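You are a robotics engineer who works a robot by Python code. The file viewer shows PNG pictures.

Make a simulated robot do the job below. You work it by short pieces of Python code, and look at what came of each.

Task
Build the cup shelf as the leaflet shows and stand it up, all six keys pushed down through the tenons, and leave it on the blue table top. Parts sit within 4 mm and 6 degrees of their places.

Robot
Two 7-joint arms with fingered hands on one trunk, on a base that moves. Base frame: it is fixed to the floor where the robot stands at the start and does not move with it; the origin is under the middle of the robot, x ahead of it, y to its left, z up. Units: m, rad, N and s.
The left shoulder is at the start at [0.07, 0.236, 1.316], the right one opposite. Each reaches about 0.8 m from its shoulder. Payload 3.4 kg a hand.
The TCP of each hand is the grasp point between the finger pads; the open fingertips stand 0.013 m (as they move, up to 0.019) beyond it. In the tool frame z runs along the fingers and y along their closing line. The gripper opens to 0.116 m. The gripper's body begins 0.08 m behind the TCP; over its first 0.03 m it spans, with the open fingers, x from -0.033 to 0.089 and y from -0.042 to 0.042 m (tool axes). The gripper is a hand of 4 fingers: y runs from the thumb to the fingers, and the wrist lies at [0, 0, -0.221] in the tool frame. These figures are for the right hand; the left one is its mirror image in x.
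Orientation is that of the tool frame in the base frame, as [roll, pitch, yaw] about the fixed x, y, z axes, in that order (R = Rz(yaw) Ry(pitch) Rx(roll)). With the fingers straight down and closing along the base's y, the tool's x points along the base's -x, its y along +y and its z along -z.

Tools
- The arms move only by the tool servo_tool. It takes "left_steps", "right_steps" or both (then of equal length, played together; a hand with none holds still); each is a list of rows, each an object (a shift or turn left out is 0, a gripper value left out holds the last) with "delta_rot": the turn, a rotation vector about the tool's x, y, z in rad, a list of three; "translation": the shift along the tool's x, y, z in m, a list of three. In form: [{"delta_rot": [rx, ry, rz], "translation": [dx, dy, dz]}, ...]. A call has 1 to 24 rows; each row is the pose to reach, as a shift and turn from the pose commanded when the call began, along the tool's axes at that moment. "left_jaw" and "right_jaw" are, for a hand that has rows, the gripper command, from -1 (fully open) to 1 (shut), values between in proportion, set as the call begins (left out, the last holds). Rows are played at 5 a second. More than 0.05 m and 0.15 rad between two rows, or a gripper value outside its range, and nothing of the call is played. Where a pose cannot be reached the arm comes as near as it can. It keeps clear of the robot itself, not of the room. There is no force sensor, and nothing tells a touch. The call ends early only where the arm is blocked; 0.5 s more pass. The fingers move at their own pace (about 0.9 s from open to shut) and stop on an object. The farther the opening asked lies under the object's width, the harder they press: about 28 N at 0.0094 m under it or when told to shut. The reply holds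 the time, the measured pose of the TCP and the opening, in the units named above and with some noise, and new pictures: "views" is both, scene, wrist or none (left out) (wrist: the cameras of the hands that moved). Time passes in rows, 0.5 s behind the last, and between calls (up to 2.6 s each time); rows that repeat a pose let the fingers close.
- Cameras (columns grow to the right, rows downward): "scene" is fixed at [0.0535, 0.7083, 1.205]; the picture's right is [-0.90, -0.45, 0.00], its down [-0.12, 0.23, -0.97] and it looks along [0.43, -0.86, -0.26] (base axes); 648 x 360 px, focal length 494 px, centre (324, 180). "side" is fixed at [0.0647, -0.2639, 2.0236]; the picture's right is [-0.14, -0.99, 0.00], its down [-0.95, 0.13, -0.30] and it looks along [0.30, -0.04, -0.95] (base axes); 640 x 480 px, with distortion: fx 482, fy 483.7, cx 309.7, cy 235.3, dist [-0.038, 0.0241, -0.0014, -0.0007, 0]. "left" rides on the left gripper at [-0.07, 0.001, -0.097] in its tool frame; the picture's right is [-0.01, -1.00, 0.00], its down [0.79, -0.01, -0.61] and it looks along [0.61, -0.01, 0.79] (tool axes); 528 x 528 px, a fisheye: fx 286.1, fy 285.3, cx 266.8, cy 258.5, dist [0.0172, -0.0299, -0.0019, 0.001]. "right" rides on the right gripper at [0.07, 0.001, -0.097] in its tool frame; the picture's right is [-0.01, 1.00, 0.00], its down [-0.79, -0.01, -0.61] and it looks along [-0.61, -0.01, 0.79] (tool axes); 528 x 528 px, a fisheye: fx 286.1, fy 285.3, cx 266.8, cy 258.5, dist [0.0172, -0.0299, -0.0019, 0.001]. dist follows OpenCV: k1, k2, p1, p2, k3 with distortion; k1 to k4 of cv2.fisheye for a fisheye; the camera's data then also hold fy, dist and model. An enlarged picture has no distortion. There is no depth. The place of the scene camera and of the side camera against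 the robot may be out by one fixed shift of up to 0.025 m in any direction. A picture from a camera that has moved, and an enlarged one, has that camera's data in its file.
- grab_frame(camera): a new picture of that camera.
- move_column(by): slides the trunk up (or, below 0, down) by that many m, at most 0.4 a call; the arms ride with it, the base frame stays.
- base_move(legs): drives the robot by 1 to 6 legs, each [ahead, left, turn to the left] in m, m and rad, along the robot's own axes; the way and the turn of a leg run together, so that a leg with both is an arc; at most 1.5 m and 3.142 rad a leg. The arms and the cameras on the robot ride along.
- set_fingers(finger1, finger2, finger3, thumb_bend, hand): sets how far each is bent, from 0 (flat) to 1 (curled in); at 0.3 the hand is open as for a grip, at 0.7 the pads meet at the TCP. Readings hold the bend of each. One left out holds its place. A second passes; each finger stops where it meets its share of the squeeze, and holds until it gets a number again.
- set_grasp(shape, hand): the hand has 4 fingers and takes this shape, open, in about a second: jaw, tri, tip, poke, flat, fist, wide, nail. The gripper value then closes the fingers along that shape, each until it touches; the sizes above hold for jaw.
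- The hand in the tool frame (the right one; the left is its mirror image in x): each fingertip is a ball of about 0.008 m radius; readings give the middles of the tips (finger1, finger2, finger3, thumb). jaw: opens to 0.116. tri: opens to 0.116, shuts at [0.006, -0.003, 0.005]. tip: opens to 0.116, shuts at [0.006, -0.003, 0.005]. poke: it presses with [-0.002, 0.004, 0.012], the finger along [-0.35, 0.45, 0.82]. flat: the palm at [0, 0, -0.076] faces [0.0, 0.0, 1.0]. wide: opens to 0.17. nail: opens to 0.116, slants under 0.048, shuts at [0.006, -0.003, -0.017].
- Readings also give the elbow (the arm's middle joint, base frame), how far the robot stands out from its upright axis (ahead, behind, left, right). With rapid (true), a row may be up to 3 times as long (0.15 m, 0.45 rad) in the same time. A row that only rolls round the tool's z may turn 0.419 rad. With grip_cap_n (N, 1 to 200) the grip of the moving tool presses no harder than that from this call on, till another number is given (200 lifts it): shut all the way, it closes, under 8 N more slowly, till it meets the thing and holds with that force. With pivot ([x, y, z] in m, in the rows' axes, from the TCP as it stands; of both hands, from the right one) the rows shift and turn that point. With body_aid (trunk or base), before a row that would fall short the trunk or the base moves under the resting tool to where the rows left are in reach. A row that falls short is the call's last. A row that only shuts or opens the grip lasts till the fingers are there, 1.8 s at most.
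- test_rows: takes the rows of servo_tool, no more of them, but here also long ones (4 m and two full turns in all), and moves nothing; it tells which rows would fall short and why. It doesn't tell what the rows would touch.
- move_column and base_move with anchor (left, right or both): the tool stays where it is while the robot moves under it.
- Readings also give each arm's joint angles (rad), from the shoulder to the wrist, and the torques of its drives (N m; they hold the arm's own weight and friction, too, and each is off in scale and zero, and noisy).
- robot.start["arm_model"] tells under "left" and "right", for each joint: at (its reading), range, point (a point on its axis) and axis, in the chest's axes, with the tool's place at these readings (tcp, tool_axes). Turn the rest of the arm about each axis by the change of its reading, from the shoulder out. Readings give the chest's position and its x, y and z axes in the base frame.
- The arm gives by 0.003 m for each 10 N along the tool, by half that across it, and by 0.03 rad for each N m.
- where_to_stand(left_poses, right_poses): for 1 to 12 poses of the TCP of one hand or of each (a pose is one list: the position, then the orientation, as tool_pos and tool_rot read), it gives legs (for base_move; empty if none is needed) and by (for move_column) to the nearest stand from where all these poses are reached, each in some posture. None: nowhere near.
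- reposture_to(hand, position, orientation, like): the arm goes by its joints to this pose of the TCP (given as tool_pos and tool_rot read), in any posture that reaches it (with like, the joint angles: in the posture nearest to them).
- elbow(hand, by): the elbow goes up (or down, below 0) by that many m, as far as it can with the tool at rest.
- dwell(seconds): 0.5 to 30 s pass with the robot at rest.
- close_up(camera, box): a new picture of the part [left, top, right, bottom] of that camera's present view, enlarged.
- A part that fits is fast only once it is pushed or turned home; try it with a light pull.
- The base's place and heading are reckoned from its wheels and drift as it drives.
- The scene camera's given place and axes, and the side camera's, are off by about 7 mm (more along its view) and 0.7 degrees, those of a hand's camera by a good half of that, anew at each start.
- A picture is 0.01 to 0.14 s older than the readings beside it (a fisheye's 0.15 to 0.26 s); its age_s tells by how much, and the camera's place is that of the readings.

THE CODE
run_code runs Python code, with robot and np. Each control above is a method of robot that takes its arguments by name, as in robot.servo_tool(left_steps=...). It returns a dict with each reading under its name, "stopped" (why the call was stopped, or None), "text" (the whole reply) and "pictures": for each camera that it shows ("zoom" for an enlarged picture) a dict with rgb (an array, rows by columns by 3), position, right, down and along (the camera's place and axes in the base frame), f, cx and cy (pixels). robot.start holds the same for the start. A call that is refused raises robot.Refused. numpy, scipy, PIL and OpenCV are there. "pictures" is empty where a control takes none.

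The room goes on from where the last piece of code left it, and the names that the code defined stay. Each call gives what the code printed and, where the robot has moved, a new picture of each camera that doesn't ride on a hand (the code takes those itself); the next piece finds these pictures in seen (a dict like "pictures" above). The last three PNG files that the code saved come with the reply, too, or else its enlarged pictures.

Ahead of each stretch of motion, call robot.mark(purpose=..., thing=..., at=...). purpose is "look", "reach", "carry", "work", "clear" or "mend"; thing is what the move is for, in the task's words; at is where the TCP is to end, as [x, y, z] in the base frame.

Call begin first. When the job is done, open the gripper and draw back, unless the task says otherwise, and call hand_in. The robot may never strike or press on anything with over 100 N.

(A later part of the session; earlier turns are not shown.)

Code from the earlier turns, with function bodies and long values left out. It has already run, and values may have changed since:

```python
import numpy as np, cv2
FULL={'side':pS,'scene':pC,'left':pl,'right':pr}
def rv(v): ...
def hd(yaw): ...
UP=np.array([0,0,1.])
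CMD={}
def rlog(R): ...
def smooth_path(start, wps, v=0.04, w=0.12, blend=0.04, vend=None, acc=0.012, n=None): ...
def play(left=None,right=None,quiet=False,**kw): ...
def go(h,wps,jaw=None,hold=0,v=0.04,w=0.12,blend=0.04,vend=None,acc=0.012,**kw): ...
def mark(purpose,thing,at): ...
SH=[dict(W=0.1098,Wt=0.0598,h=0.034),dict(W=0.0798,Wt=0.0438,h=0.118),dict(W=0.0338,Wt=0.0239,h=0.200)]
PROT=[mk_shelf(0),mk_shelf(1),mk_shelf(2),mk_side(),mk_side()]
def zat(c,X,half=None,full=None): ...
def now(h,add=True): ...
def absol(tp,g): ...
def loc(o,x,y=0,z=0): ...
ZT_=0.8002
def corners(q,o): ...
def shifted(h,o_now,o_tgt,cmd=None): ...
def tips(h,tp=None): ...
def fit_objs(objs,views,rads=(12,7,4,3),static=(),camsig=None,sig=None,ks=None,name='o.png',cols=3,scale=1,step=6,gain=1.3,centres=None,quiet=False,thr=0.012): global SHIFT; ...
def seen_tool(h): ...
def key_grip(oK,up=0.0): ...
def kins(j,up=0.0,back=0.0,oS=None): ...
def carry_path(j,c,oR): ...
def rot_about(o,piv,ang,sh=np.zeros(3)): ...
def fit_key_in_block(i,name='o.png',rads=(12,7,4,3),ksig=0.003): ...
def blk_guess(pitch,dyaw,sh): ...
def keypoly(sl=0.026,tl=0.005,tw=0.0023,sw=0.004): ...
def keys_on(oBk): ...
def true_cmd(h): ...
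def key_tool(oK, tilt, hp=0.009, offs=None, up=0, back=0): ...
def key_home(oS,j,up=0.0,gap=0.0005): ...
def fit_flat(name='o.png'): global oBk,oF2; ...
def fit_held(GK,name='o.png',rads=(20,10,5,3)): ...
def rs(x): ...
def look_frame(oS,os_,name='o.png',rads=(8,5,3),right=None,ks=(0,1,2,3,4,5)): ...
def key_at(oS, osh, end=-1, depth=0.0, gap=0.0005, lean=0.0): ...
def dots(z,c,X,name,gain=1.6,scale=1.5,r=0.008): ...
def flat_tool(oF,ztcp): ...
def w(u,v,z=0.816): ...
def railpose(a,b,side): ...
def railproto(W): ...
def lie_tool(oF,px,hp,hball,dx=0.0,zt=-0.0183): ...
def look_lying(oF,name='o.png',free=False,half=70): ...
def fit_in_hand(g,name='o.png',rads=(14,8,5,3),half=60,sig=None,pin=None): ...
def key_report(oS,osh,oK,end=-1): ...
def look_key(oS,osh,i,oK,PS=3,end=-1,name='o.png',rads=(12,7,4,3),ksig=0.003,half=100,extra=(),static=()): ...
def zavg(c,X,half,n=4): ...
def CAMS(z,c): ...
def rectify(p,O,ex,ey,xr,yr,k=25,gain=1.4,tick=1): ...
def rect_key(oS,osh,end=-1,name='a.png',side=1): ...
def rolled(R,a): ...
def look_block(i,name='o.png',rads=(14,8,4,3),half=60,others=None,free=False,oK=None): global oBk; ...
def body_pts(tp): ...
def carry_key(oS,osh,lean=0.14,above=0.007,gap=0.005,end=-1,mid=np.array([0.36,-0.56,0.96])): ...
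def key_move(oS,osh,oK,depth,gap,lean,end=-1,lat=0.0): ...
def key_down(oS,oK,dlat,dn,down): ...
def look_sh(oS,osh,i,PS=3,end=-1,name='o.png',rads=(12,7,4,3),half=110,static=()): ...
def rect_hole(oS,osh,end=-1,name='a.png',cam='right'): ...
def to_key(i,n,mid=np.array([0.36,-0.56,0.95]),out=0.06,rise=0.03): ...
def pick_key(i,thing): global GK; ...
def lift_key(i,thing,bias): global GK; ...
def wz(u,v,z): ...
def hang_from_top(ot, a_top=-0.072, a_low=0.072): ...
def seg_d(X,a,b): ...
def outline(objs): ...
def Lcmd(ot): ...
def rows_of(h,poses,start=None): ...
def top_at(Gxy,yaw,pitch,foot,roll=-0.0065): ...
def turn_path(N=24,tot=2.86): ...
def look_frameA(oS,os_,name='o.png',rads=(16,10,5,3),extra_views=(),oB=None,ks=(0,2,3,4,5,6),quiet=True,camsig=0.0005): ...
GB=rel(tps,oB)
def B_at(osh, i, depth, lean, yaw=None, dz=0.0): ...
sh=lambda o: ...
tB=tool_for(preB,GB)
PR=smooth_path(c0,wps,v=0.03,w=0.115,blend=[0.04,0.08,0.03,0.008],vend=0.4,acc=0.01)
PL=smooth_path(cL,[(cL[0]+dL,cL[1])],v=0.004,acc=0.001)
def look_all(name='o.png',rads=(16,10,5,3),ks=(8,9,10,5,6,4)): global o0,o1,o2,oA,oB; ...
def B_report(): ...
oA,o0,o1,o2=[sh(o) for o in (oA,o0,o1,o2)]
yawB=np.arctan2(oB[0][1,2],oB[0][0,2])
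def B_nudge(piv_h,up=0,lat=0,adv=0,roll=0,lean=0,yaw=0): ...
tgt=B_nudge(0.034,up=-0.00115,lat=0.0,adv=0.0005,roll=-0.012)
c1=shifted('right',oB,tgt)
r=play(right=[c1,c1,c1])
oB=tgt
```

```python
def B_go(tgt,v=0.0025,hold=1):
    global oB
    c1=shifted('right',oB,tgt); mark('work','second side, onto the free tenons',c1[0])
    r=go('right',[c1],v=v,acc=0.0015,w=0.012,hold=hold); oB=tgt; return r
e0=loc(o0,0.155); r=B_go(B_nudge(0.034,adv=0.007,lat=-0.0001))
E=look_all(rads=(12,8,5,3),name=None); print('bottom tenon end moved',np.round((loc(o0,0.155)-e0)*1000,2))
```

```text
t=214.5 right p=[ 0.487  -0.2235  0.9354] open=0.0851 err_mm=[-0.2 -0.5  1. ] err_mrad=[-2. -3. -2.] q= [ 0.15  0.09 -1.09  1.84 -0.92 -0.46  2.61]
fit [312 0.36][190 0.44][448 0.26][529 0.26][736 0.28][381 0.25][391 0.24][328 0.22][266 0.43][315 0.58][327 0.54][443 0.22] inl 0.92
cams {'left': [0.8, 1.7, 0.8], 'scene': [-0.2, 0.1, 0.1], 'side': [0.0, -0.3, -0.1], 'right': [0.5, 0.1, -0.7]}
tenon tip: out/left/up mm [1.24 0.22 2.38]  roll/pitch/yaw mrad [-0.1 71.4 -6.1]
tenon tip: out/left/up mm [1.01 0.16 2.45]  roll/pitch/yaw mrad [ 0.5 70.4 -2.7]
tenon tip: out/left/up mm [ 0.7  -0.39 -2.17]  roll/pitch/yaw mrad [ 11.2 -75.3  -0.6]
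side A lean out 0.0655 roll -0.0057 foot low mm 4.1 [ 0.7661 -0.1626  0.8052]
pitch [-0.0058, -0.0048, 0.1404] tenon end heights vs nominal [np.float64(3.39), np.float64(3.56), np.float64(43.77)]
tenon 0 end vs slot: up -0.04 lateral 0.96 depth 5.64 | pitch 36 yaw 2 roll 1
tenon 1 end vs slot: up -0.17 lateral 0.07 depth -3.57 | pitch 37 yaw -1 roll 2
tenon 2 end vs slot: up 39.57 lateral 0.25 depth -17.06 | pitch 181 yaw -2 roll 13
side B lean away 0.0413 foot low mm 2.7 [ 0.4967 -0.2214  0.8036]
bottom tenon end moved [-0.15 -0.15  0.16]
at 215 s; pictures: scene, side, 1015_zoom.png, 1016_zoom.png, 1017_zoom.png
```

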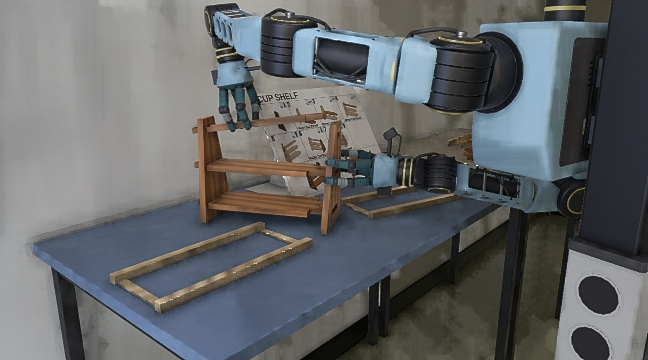

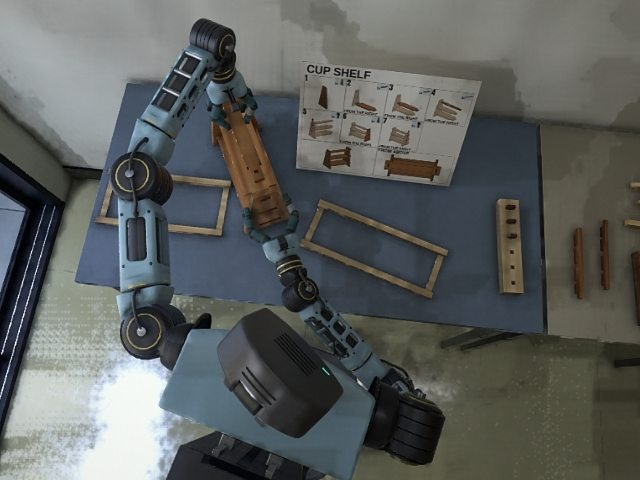

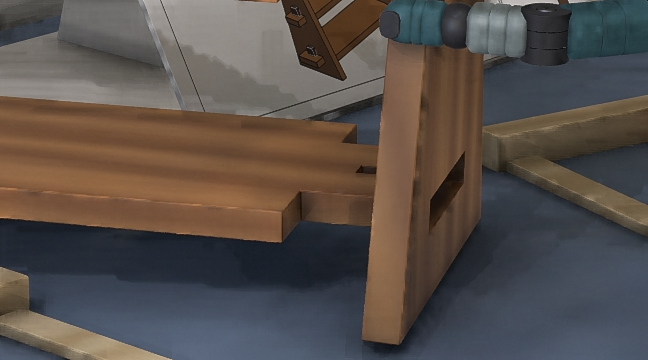

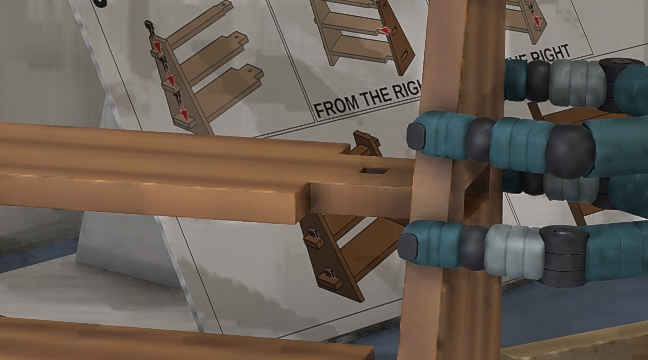

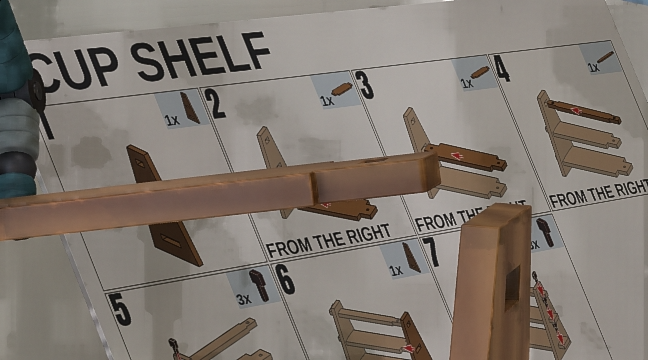

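```python
e0=loc(o1,0.155); r=B_go(B_nudge(0.034,adv=0.010,lat=0.0002))
E=look_all(rads=(12,8,5,3),name='o.png'); print('middle tenon end moved',np.round((loc(o1,0.155)-e0)*1000,2))
```

```text
t=215.9 right p=[ 0.4974 -0.2207  0.9349] open=0.0851 err_mm=[0.5 0.  0.5] err_mrad=[-2. -4. -1.] q= [ 0.17  0.06 -1.08  1.8  -0.92 -0.46  2.61]
fit [276 0.65][193 0.40][447 0.22][525 0.30][718 0.31][365 0.24][382 0.24][328 0.24][273 0.47][333 0.34][352 0.40][483 0.21] inl 0.92
cams {'left': [1.3, 1.9, 0.8], 'scene': [-0.1, -0.0, 0.1], 'side': [-0.0, -0.3, -0.1], 'right': [-0.6, -0.1, -0.5]}
tenon tip: out/left/up mm [1.13 0.04 2.35]  roll/pitch/yaw mrad [-1.6 70.3 -6.4]
tenon tip: out/left/up mm [1.27 0.07 2.47]  roll/pitch/yaw mrad [-1.3 69.7 -4.2]
tenon tip: out/left/up mm [ 0.81 -0.42 -2.23]  roll/pitch/yaw mrad [  9.2 -76.6  -1.6]
side A lean out 0.0627 roll -0.0049 foot low mm 4.4 [ 0.7667 -0.1626  0.8054]
pitch [-0.0075, -0.0069, 0.1389] tenon end heights vs nominal [np.float64(3.12), np.float64(3.25), np.float64(43.58)]
tenon 0 end vs slot: up 0.47 lateral 0.49 depth 15.06 | pitch 33 yaw 4 roll 3
tenon 1 end vs slot: up 0.33 lateral 0.11 depth 6.52 | pitch 34 yaw 2 roll 3
tenon 2 end vs slot: up 40.22 lateral 0.37 depth -6.73 | pitch 179 yaw -0 roll 13
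side B lean away 0.0405 foot low mm 2.1 [ 0.5064 -0.2186  0.8032]
middle tenon end moved [-0.09  0.47 -0.31]
at 216 s; pictures: scene, side, o.png
```

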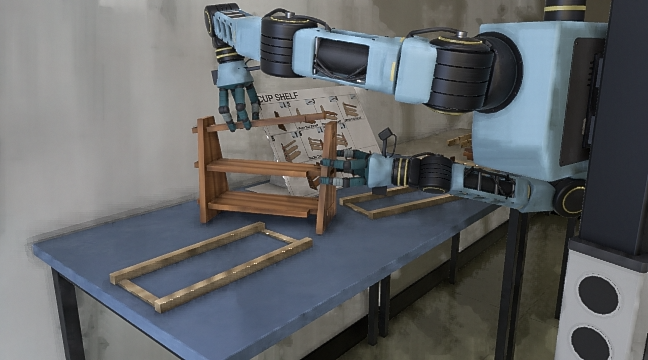

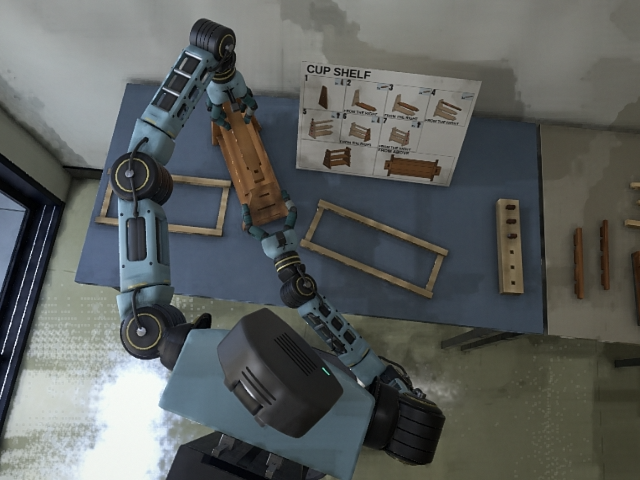

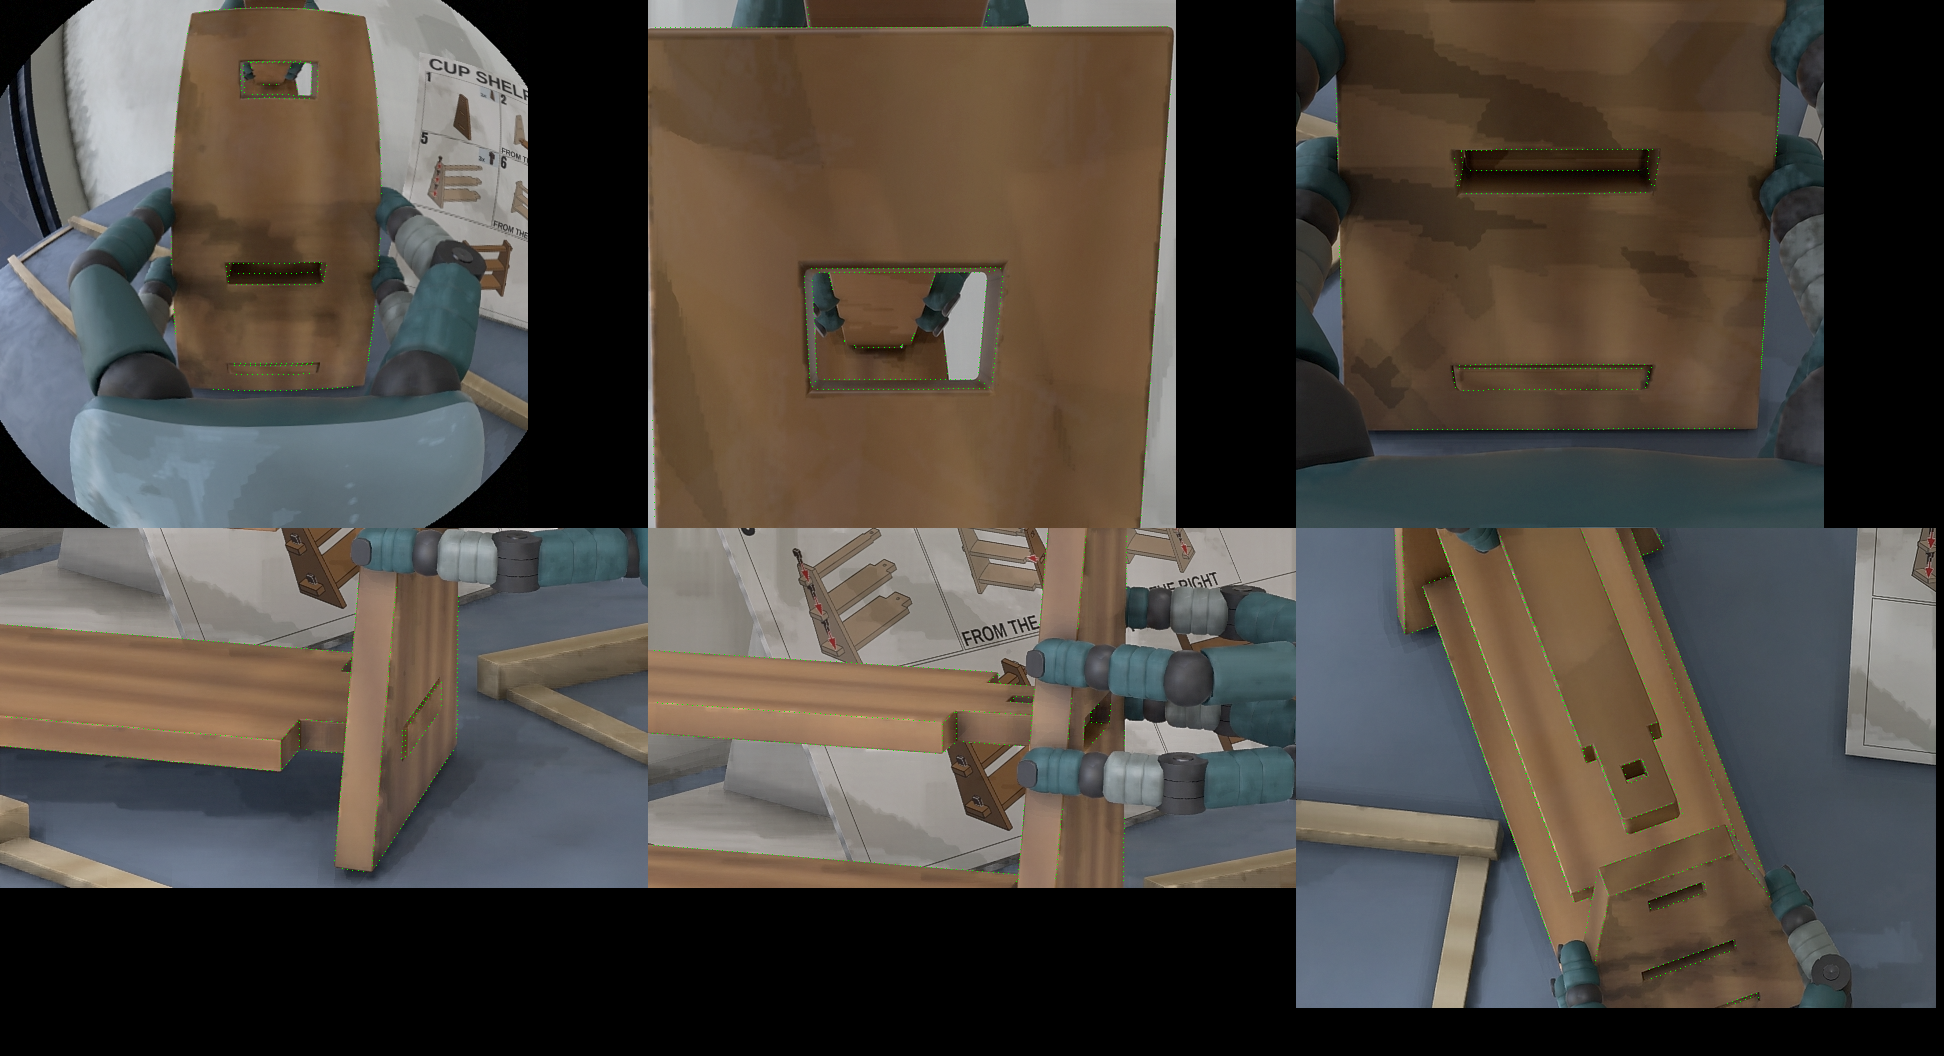

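```python
cL=CMD['left']; down=np.array([0,0,-0.0068]); piv=loc(o2,-0.122)+np.array([0,0,-0.0052]); ang=o2[0][2,0]-0.018; axy=o2[0][:,1]; away=-hd(np.arctan2(o2[0][1,0],o2[0][0,0]))
c1=(cL[0]+down,cL[1]); PL=[(cL[0]+down*f,cL[1]) for f in (0.15,0.45,0.78,0.97)]
pv=piv+np.array([0,0,-0.0003])
for s in (1-np.cos(np.linspace(0,np.pi,11)[1:]))/2:
    Rd=rv(axy*ang*s)@rv(o2[0][:,0]*-0.004*s); PL.append((Rd@(c1[0]-pv)+pv+away*0.0007*min(1,2*s),Rd@c1[1]))
print(o2[0][2,0],(Rd@o2[0])[2,0],np.round((PL[-1][0]-cL[0])*1000,1))
mark('work','top shelf, level with the top slot of the second side',PL[-1][0])
r=play(left=PL+[PL[-1]])
o2=(Rd@o2[0],Rd@(o2[1]+np.array([0,0,-0.0052])-pv)+pv); oA=(oA[0],oA[1]-UP*0.0048); o0=(rv(o0[0][:,1]*-0.017)@o0[0],o0[1]-UP*0.0027); o1=(rv(o1[0][:,1]*-0.017)@o1[0],o1[1]-UP*0.0027)
E=look_all(rads=(24,16,10,5,3),name='o.png',ks=(9,10,7,2,3,4))
```

```text
0.13891688212495285 0.0184508546732385 [ -0.3  -0.1 -17.7]
t=219.0 left p=[ 0.69   -0.1788  1.0052] open=0.0290 err_mm=[-0.8  1.4  2.3] err_mrad=[-0.  3.  1.] q= [ 1.72  0.69 -1.56  1.01 -1.5   1.75  2.62]
fit [256 0.29][207 0.45][440 0.22][519 0.27][639 0.33][377 0.21][381 0.30][347 0.27][283 0.53][364 0.34][356 0.59][451 0.29] inl 0.93
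cams {'left': [1.5, 2.0, -0.5], 'scene': [-0.1, -0.0, 0.1], 'side': [-0.1, -0.2, -0.0], 'right': [-0.2, -0.7, 0.2]}
tenon tip: out/left/up mm [1.06 0.26 2.02]  roll/pitch/yaw mrad [-0.1 61.7 -4.4]
tenon tip: out/left/up mm [1.16 0.03 2.16]  roll/pitch/yaw mrad [ 0.3 61.6 -1.5]
tenon tip: out/left/up mm [ 0.53 -0.46  1.74]  roll/pitch/yaw mrad [-3.4 48.9  9.5]
side A lean out 0.0742 roll -0.0005 foot low mm -0.5 [ 0.7635 -0.163   0.8003]
pitch [0.0125, 0.0126, 0.0252] tenon end heights vs nominal [np.float64(3.49), np.float64(3.43), np.float64(6.66)]
tenon 0 end vs slot: up 0.52 lateral 0.54 depth 17.53 | pitch 50 yaw 5 roll 4
tenon 1 end vs slot: up 0.17 lateral 0.19 depth 8.23 | pitch 50 yaw 2 roll 4
tenon 2 end vs slot: up 3.10 lateral -2.35 depth -1.74 | pitch 63 yaw -9 roll 0
side B lean away 0.0377 foot low mm 2.8 [ 0.5059 -0.2185  0.8036]
at 219 s; pictures: scene, side, o.png
```

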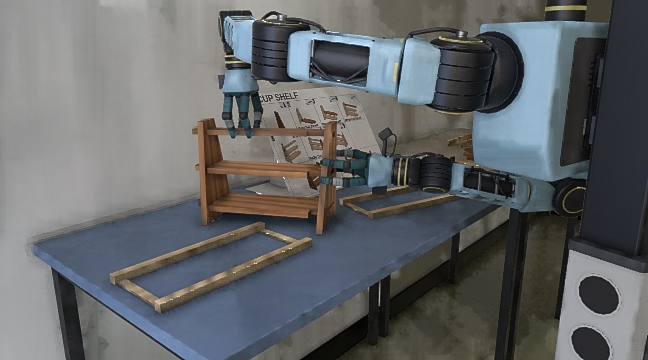

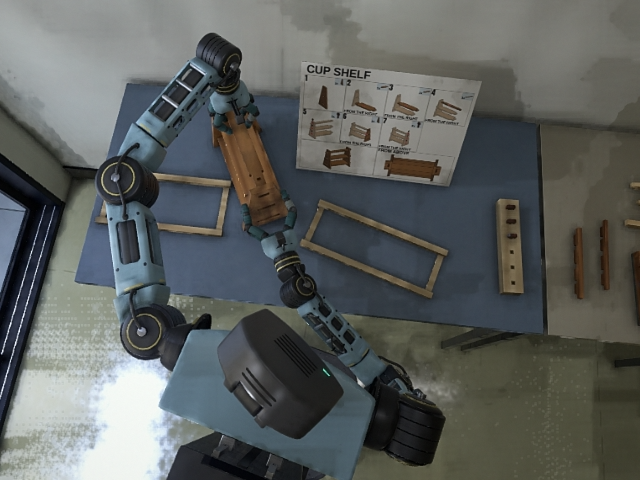

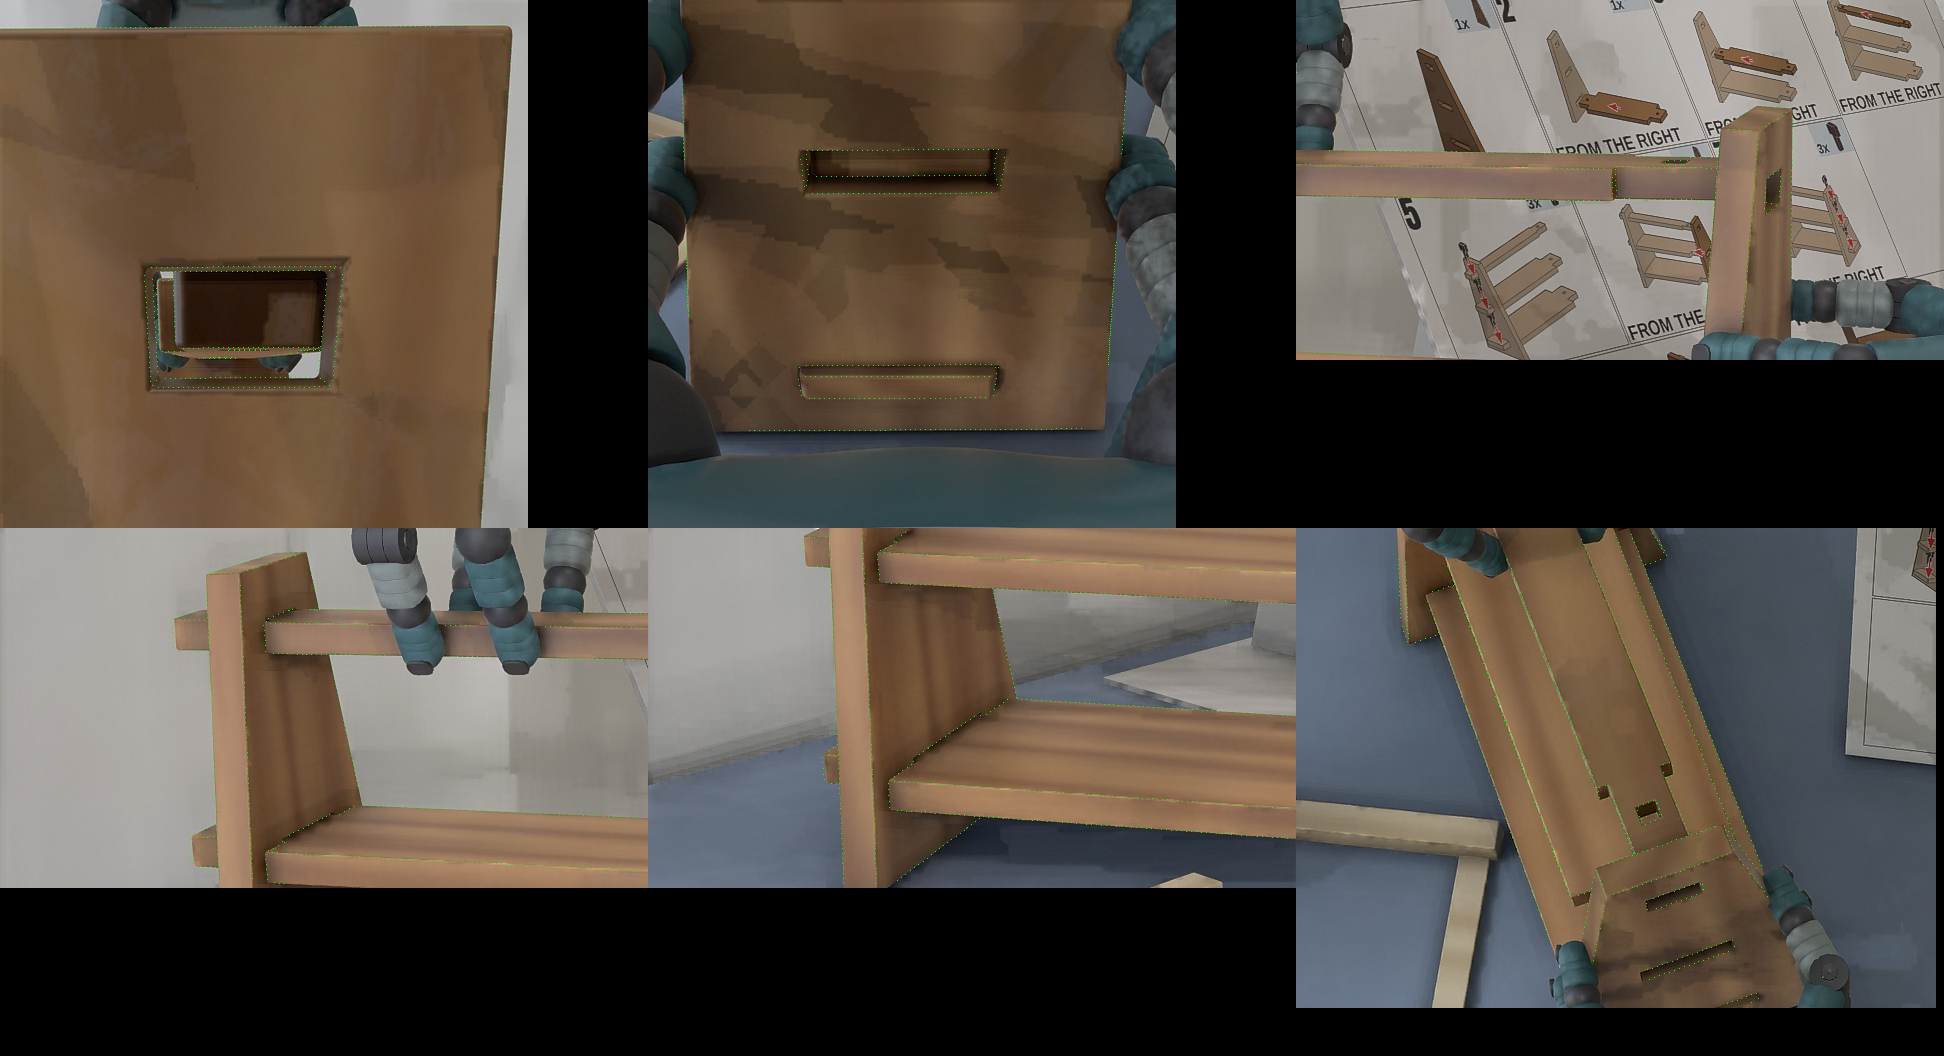

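```python
def top_swing(up,lat,adv=0.0):
    global o2
    piv=loc(o2,-0.122); d=UP*up+oB[0][:,1]*lat; ax=o2[0][:,0]; Rd=rv(np.cross(ax,d)/0.277); cL=CMD['left']
    c1=(Rd@(cL[0]-piv)+piv+ax*adv,Rd@cL[1]); o2=(Rd@o2[0],Rd@(o2[1]-piv)+piv+ax*adv); mark('work','top shelf, level with the top slot of the second side',c1[0])
    return play(left=[(0.5*(cL[0]+c1[0]),rv(rlog(Rd)*0.5)@cL[1]),c1,c1,c1])
def rect_slot(name='a.png',h=0.2):
    z=zavg('right',loc(oB,h),60); p=CAMS(z,'right'); rectify(p,loc(oB,h,0,-0.0069),-oB[0][:,1],oB[0][:,0],(-17,17),(-10,10),k=30,gain=2.0).save(name)
r=top_swing(-0.0029,0.0022,-0.0003)
E=look_all(rads=(16,10,5,3),name=None); rect_slot()
```

```text
t=220.0 left p=[ 0.6889 -0.1794  1.0028] open=0.0290 err_mm=[-2.   0.   0.9] err_mrad=[-1.  2.  1.] q= [ 1.72  0.7  -1.56  1.03 -1.5   1.74  2.62]
fit [254 0.40][206 0.60][440 0.27][529 0.29][636 0.33][373 0.25][373 0.31][366 0.31][284 0.44][372 0.35][360 0.60][450 0.27] inl 0.94
cams {'left': [1.0, 1.3, 0.4], 'scene': [-0.1, 0.2, 0.1], 'side': [-0.0, -0.3, -0.1], 'right': [-0.0, -0.8, -0.4]}
tenon tip: out/left/up mm [1.1  0.2  2.24]  roll/pitch/yaw mrad [ 0.7 64.  -3.9]
tenon tip: out/left/up mm [ 1.28 -0.1   2.37]  roll/pitch/yaw mrad [ 1.  63.8 -0.8]
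tenon tip: out/left/up mm [ 0.77 -0.03  2.25]  roll/pitch/yaw mrad [ 4.4 61.2  0.6]
side A lean out 0.0767 roll -0.0011 foot low mm -0.8 [ 0.7636 -0.163   0.8   ]
pitch [0.0128, 0.013, 0.0156] tenon end heights vs nominal [np.float64(3.45), np.float64(3.41), np.float64(3.81)]
tenon 0 end vs slot: up 0.86 lateral 0.63 depth 17.55 | pitch 51 yaw 6 roll 4
tenon 1 end vs slot: up 0.52 lateral 0.24 depth 8.08 | pitch 51 yaw 3 roll 4
tenon 2 end vs slot: up 0.61 lateral -0.03 depth -1.87 | pitch 54 yaw 1 roll 8
side B lean away 0.0382 foot low mm 2.4 [ 0.5062 -0.2185  0.8032]
at 220 s; pictures: scene, side, a.png
```

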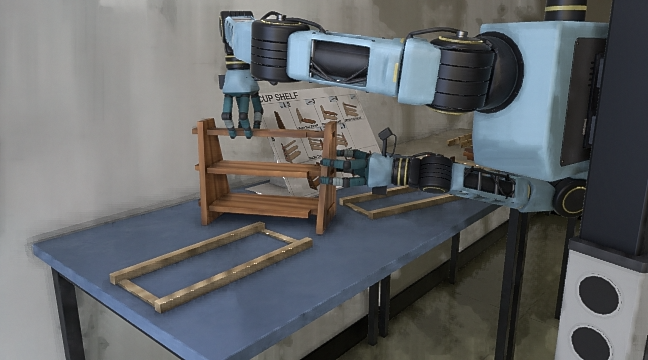

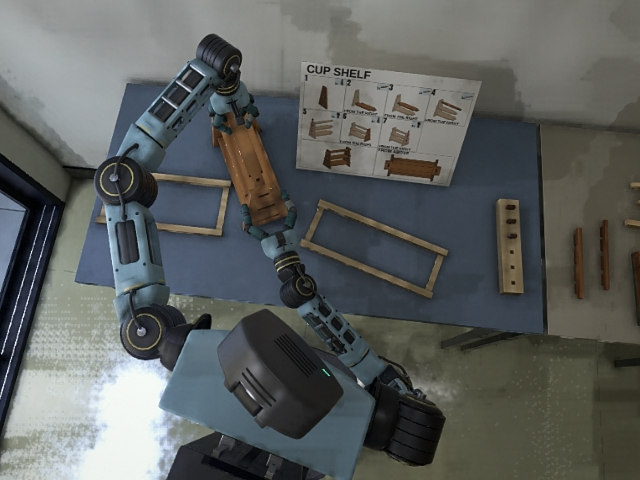

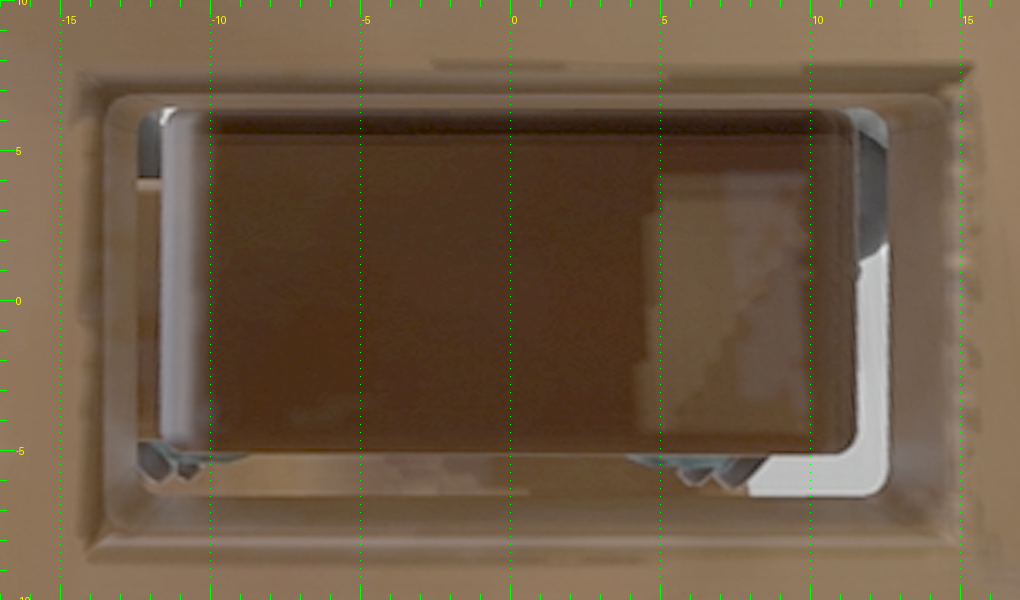

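```python
piv=loc(o2,-0.122); ax=o2[0][:,0]; Rd=rv(np.cross(ax,UP*-0.0006)/0.277); cL=CMD['left']; cL1=(Rd@(cL[0]-piv)+piv,Rd@cL[1])
tgt=B_nudge(0.034,adv=0.002,lean=-0.034); print(tgt[0][2,2]); c1=shifted('right',oB,tgt)
if abs(tgt[0][2,2])>0.02: tgt=B_nudge(0.034,adv=0.002,lean=0.034); print(tgt[0][2,2]); c1=shifted('right',oB,tgt)
PR=[CMD['right']]+smooth_path(CMD['right'],[c1],v=0.0015,acc=0.001,w=0.007); print(len(PR))
mark('work','second side, onto the free tenons',c1[0])
r=play(left=[cL1],right=PR+[PR[-1]]); oB=tgt
E=look_all(rads=(12,8,5,3),name=None); rect_slot()
```

```text
-0.004190615021095299
7
t=221.6 left p=[ 0.689  -0.1793  1.0026] open=0.0290 err_mm=[-1.9  0.1  0.9] err_mrad=[-1.  4.  1.] q= [ 1.72  0.7  -1.56  1.03 -1.51  1.74  2.63]
t=221.6 right p=[ 0.5012 -0.219   0.9343] open=0.0848 err_mm=[-0.9  0.6 -0.5] err_mrad=[-4. -3. -4.] q= [ 0.21  0.05 -1.1   1.8  -0.82 -0.5   2.56]
fit [269 0.33][206 0.51][439 0.25][525 0.26][638 0.32][375 0.25][365 0.30][356 0.22][281 0.54][314 0.42][361 0.34][469 0.34] inl 0.91
cams {'left': [1.5, 1.5, 0.5], 'scene': [-0.2, 0.0, 0.0], 'side': [-0.0, -0.3, -0.1], 'right': [0.1, 0.3, 0.2]}
tenon tip: out/left/up mm [1.2 0.1 2.2]  roll/pitch/yaw mrad [ 1.6 65.6 -2.8]
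tenon tip: out/left/up mm [ 0.98 -0.07  2.26]  roll/pitch/yaw mrad [ 1.6 64.6 -1.3]
tenon tip: out/left/up mm [ 0.61 -0.16  2.18]  roll/pitch/yaw mrad [ 3.5 62.2  0.7]
side A lean out 0.0732 roll -0.0015 foot low mm -0.6 [ 0.7642 -0.1628  0.8002]
pitch [0.0077, 0.0087, 0.0111] tenon end heights vs nominal [np.float64(2.19), np.float64(2.3), np.float64(2.74)]
tenon 0 end vs slot: up -0.04 lateral 0.79 depth 18.79 | pitch 10 yaw 5 roll 6
tenon 1 end vs slot: up 0.07 lateral 0.84 depth 12.22 | pitch 11 yaw 3 roll 6
tenon 2 end vs slot: up 0.49 lateral 0.65 depth 5.66 | pitch 13 yaw 1 roll 8
side B lean away 0.0022 foot low mm 1.8 [ 0.5066 -0.2188  0.8024]
at 222 s; pictures: scene, side, a.png
```

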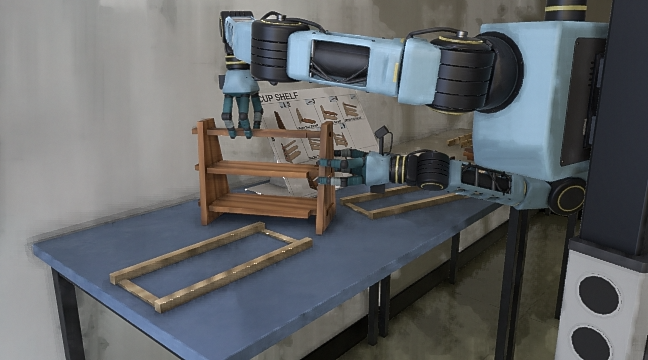

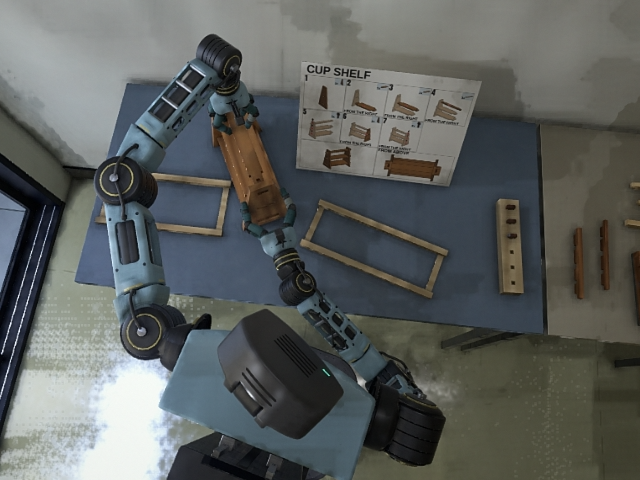

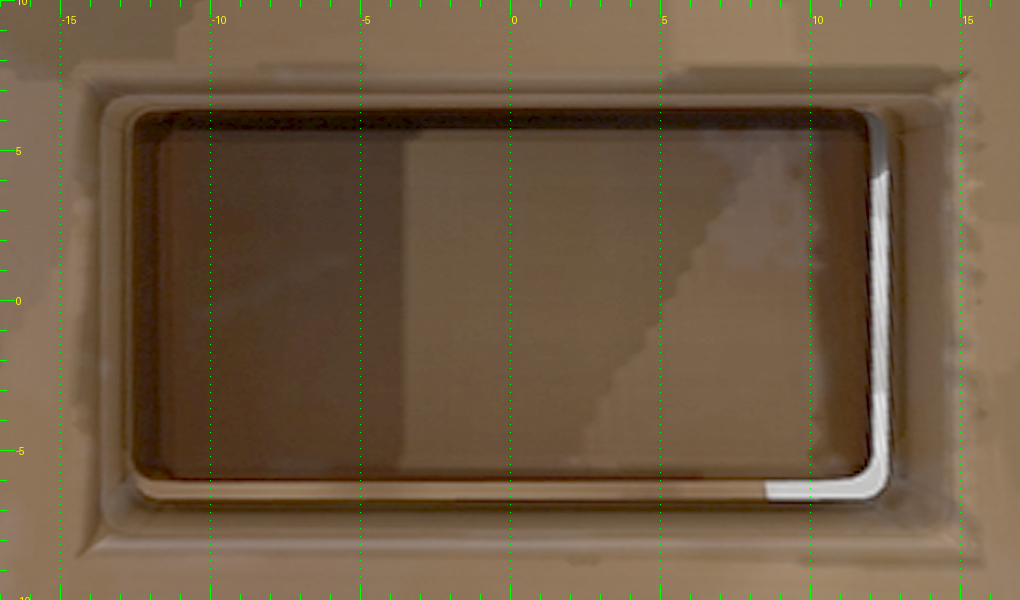

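```python
import inspect
E=look_all('o.png',rads=(10,5,3))
for h in ('left','right'): print(h,np.round(CMD[h][0],4),np.round(CMD[h][1],3))
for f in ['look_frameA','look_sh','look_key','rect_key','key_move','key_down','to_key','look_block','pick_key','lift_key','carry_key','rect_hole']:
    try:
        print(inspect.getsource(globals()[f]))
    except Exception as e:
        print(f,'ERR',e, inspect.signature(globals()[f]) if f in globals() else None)
```

```text
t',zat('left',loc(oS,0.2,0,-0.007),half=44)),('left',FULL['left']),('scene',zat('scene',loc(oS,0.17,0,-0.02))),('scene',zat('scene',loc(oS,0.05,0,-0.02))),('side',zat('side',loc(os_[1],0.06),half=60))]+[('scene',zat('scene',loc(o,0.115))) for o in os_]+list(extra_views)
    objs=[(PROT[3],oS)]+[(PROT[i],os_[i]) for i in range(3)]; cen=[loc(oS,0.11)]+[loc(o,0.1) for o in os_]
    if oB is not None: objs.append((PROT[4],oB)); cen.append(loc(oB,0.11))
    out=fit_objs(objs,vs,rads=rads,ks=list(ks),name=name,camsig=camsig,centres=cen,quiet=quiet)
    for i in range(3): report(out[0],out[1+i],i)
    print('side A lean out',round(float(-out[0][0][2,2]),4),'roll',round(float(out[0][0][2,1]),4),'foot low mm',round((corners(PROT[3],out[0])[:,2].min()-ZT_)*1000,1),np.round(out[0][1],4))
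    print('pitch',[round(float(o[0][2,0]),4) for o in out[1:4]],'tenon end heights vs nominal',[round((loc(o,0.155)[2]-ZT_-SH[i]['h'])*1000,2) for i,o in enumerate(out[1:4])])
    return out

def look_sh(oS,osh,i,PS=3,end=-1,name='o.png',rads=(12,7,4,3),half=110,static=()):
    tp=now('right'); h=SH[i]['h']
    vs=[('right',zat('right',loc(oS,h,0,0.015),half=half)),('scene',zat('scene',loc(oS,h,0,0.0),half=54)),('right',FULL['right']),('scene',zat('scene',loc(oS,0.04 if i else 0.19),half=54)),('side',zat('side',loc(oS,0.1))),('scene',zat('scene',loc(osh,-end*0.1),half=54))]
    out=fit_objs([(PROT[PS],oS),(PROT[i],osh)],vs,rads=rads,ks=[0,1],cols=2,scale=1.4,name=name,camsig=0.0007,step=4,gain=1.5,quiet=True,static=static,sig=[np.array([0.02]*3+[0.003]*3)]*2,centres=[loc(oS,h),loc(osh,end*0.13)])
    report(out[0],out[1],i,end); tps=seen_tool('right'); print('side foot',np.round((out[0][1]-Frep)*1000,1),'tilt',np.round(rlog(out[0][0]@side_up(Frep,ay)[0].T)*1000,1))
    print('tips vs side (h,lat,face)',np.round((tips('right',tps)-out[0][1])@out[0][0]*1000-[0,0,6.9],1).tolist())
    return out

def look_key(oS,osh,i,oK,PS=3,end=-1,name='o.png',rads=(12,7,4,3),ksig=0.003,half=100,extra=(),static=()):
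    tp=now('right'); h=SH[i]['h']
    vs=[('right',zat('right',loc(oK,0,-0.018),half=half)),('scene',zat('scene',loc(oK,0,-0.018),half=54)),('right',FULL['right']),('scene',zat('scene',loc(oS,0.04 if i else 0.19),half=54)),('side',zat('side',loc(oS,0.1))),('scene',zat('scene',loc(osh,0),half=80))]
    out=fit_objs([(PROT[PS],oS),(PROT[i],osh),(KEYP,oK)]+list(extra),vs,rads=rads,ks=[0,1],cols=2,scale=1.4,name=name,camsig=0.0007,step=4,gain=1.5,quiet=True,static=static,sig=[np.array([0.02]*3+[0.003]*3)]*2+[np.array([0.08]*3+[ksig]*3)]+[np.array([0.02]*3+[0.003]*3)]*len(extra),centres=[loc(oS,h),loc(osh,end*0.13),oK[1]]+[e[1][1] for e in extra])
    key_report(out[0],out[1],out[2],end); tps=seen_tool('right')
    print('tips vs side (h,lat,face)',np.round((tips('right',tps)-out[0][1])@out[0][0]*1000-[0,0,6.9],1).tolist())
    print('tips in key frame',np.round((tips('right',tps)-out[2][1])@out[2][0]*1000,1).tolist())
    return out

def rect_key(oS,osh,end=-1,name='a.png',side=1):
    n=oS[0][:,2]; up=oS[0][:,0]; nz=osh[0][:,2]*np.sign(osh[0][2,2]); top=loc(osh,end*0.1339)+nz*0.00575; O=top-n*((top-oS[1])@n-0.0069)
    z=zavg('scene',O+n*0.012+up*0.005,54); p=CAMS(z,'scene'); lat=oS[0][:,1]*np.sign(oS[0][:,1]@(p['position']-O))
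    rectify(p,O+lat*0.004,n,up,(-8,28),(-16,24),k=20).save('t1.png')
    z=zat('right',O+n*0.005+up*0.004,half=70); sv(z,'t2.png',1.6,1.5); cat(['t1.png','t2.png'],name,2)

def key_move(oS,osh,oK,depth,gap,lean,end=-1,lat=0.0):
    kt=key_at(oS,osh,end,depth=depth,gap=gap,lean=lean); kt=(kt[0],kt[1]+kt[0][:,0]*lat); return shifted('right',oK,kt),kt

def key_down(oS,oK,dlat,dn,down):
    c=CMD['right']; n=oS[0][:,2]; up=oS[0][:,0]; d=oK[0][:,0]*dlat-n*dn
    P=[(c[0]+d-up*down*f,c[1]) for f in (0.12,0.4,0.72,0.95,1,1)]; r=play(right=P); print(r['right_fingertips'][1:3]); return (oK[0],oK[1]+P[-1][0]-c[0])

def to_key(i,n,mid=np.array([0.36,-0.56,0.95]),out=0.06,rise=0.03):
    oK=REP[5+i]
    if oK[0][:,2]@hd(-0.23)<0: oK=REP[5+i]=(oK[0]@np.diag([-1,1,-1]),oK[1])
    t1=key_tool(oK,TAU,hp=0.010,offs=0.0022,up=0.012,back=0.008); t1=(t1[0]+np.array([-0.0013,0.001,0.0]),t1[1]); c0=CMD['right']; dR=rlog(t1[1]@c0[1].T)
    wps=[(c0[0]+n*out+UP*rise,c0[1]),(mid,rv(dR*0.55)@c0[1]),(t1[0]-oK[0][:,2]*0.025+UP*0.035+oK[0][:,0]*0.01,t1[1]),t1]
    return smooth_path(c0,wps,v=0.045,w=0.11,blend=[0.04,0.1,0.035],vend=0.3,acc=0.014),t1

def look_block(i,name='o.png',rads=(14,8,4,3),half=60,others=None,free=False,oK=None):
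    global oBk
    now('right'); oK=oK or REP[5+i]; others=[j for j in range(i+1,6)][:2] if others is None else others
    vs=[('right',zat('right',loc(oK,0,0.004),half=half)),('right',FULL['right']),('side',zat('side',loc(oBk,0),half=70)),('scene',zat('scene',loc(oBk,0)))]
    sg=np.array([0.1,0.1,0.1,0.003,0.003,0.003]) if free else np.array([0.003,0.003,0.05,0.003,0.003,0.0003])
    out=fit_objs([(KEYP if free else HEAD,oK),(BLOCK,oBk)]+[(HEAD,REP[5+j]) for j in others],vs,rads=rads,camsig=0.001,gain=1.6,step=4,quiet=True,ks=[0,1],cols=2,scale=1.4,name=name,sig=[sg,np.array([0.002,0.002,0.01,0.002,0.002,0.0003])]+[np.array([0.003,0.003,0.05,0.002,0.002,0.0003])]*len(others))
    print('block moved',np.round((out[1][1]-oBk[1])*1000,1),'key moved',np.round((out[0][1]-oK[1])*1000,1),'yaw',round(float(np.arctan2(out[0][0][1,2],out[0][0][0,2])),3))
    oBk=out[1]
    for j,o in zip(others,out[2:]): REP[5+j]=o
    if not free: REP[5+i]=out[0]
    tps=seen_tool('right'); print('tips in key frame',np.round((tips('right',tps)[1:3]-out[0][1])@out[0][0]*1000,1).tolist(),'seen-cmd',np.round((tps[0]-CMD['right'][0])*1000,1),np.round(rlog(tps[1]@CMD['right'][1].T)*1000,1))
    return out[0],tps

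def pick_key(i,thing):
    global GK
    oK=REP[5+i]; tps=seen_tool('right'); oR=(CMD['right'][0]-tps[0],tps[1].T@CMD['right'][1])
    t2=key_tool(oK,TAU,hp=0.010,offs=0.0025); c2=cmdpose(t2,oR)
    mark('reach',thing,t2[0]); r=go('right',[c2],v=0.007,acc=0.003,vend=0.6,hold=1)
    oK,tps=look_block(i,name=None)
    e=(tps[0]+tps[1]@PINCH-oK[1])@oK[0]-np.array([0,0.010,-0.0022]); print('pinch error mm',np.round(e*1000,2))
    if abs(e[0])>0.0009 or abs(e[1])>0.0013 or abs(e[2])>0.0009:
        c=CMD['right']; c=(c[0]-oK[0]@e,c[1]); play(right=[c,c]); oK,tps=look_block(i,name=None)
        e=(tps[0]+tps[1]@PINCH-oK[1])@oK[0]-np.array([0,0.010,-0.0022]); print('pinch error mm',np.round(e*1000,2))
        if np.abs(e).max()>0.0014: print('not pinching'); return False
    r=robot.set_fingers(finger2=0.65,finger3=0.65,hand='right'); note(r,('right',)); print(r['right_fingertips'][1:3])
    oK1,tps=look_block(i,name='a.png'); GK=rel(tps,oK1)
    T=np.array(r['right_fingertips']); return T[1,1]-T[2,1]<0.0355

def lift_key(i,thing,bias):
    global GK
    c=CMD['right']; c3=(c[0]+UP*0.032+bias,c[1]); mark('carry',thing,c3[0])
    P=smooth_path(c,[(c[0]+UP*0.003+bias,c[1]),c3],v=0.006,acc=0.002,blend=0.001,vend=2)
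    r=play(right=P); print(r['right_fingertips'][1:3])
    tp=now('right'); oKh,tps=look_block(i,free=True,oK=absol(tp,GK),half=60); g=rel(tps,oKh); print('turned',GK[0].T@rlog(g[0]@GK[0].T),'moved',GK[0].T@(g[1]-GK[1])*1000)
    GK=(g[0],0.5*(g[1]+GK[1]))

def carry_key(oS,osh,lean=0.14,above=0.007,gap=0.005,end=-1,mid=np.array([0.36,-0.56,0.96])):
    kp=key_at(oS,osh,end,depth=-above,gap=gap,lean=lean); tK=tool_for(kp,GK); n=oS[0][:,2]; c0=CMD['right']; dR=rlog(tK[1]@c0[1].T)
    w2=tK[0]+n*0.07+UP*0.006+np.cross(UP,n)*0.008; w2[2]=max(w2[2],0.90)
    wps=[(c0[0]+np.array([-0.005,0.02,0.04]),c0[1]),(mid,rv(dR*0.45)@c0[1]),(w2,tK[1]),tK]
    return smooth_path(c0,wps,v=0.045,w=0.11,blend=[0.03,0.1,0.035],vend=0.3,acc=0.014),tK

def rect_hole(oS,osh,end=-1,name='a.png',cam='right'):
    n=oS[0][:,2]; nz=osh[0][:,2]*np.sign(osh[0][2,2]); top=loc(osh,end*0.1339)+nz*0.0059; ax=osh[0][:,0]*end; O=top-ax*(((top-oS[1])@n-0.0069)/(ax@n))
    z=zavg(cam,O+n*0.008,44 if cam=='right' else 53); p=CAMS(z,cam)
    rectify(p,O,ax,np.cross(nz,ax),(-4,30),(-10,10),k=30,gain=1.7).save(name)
at 222 s; pictures: o.png
```

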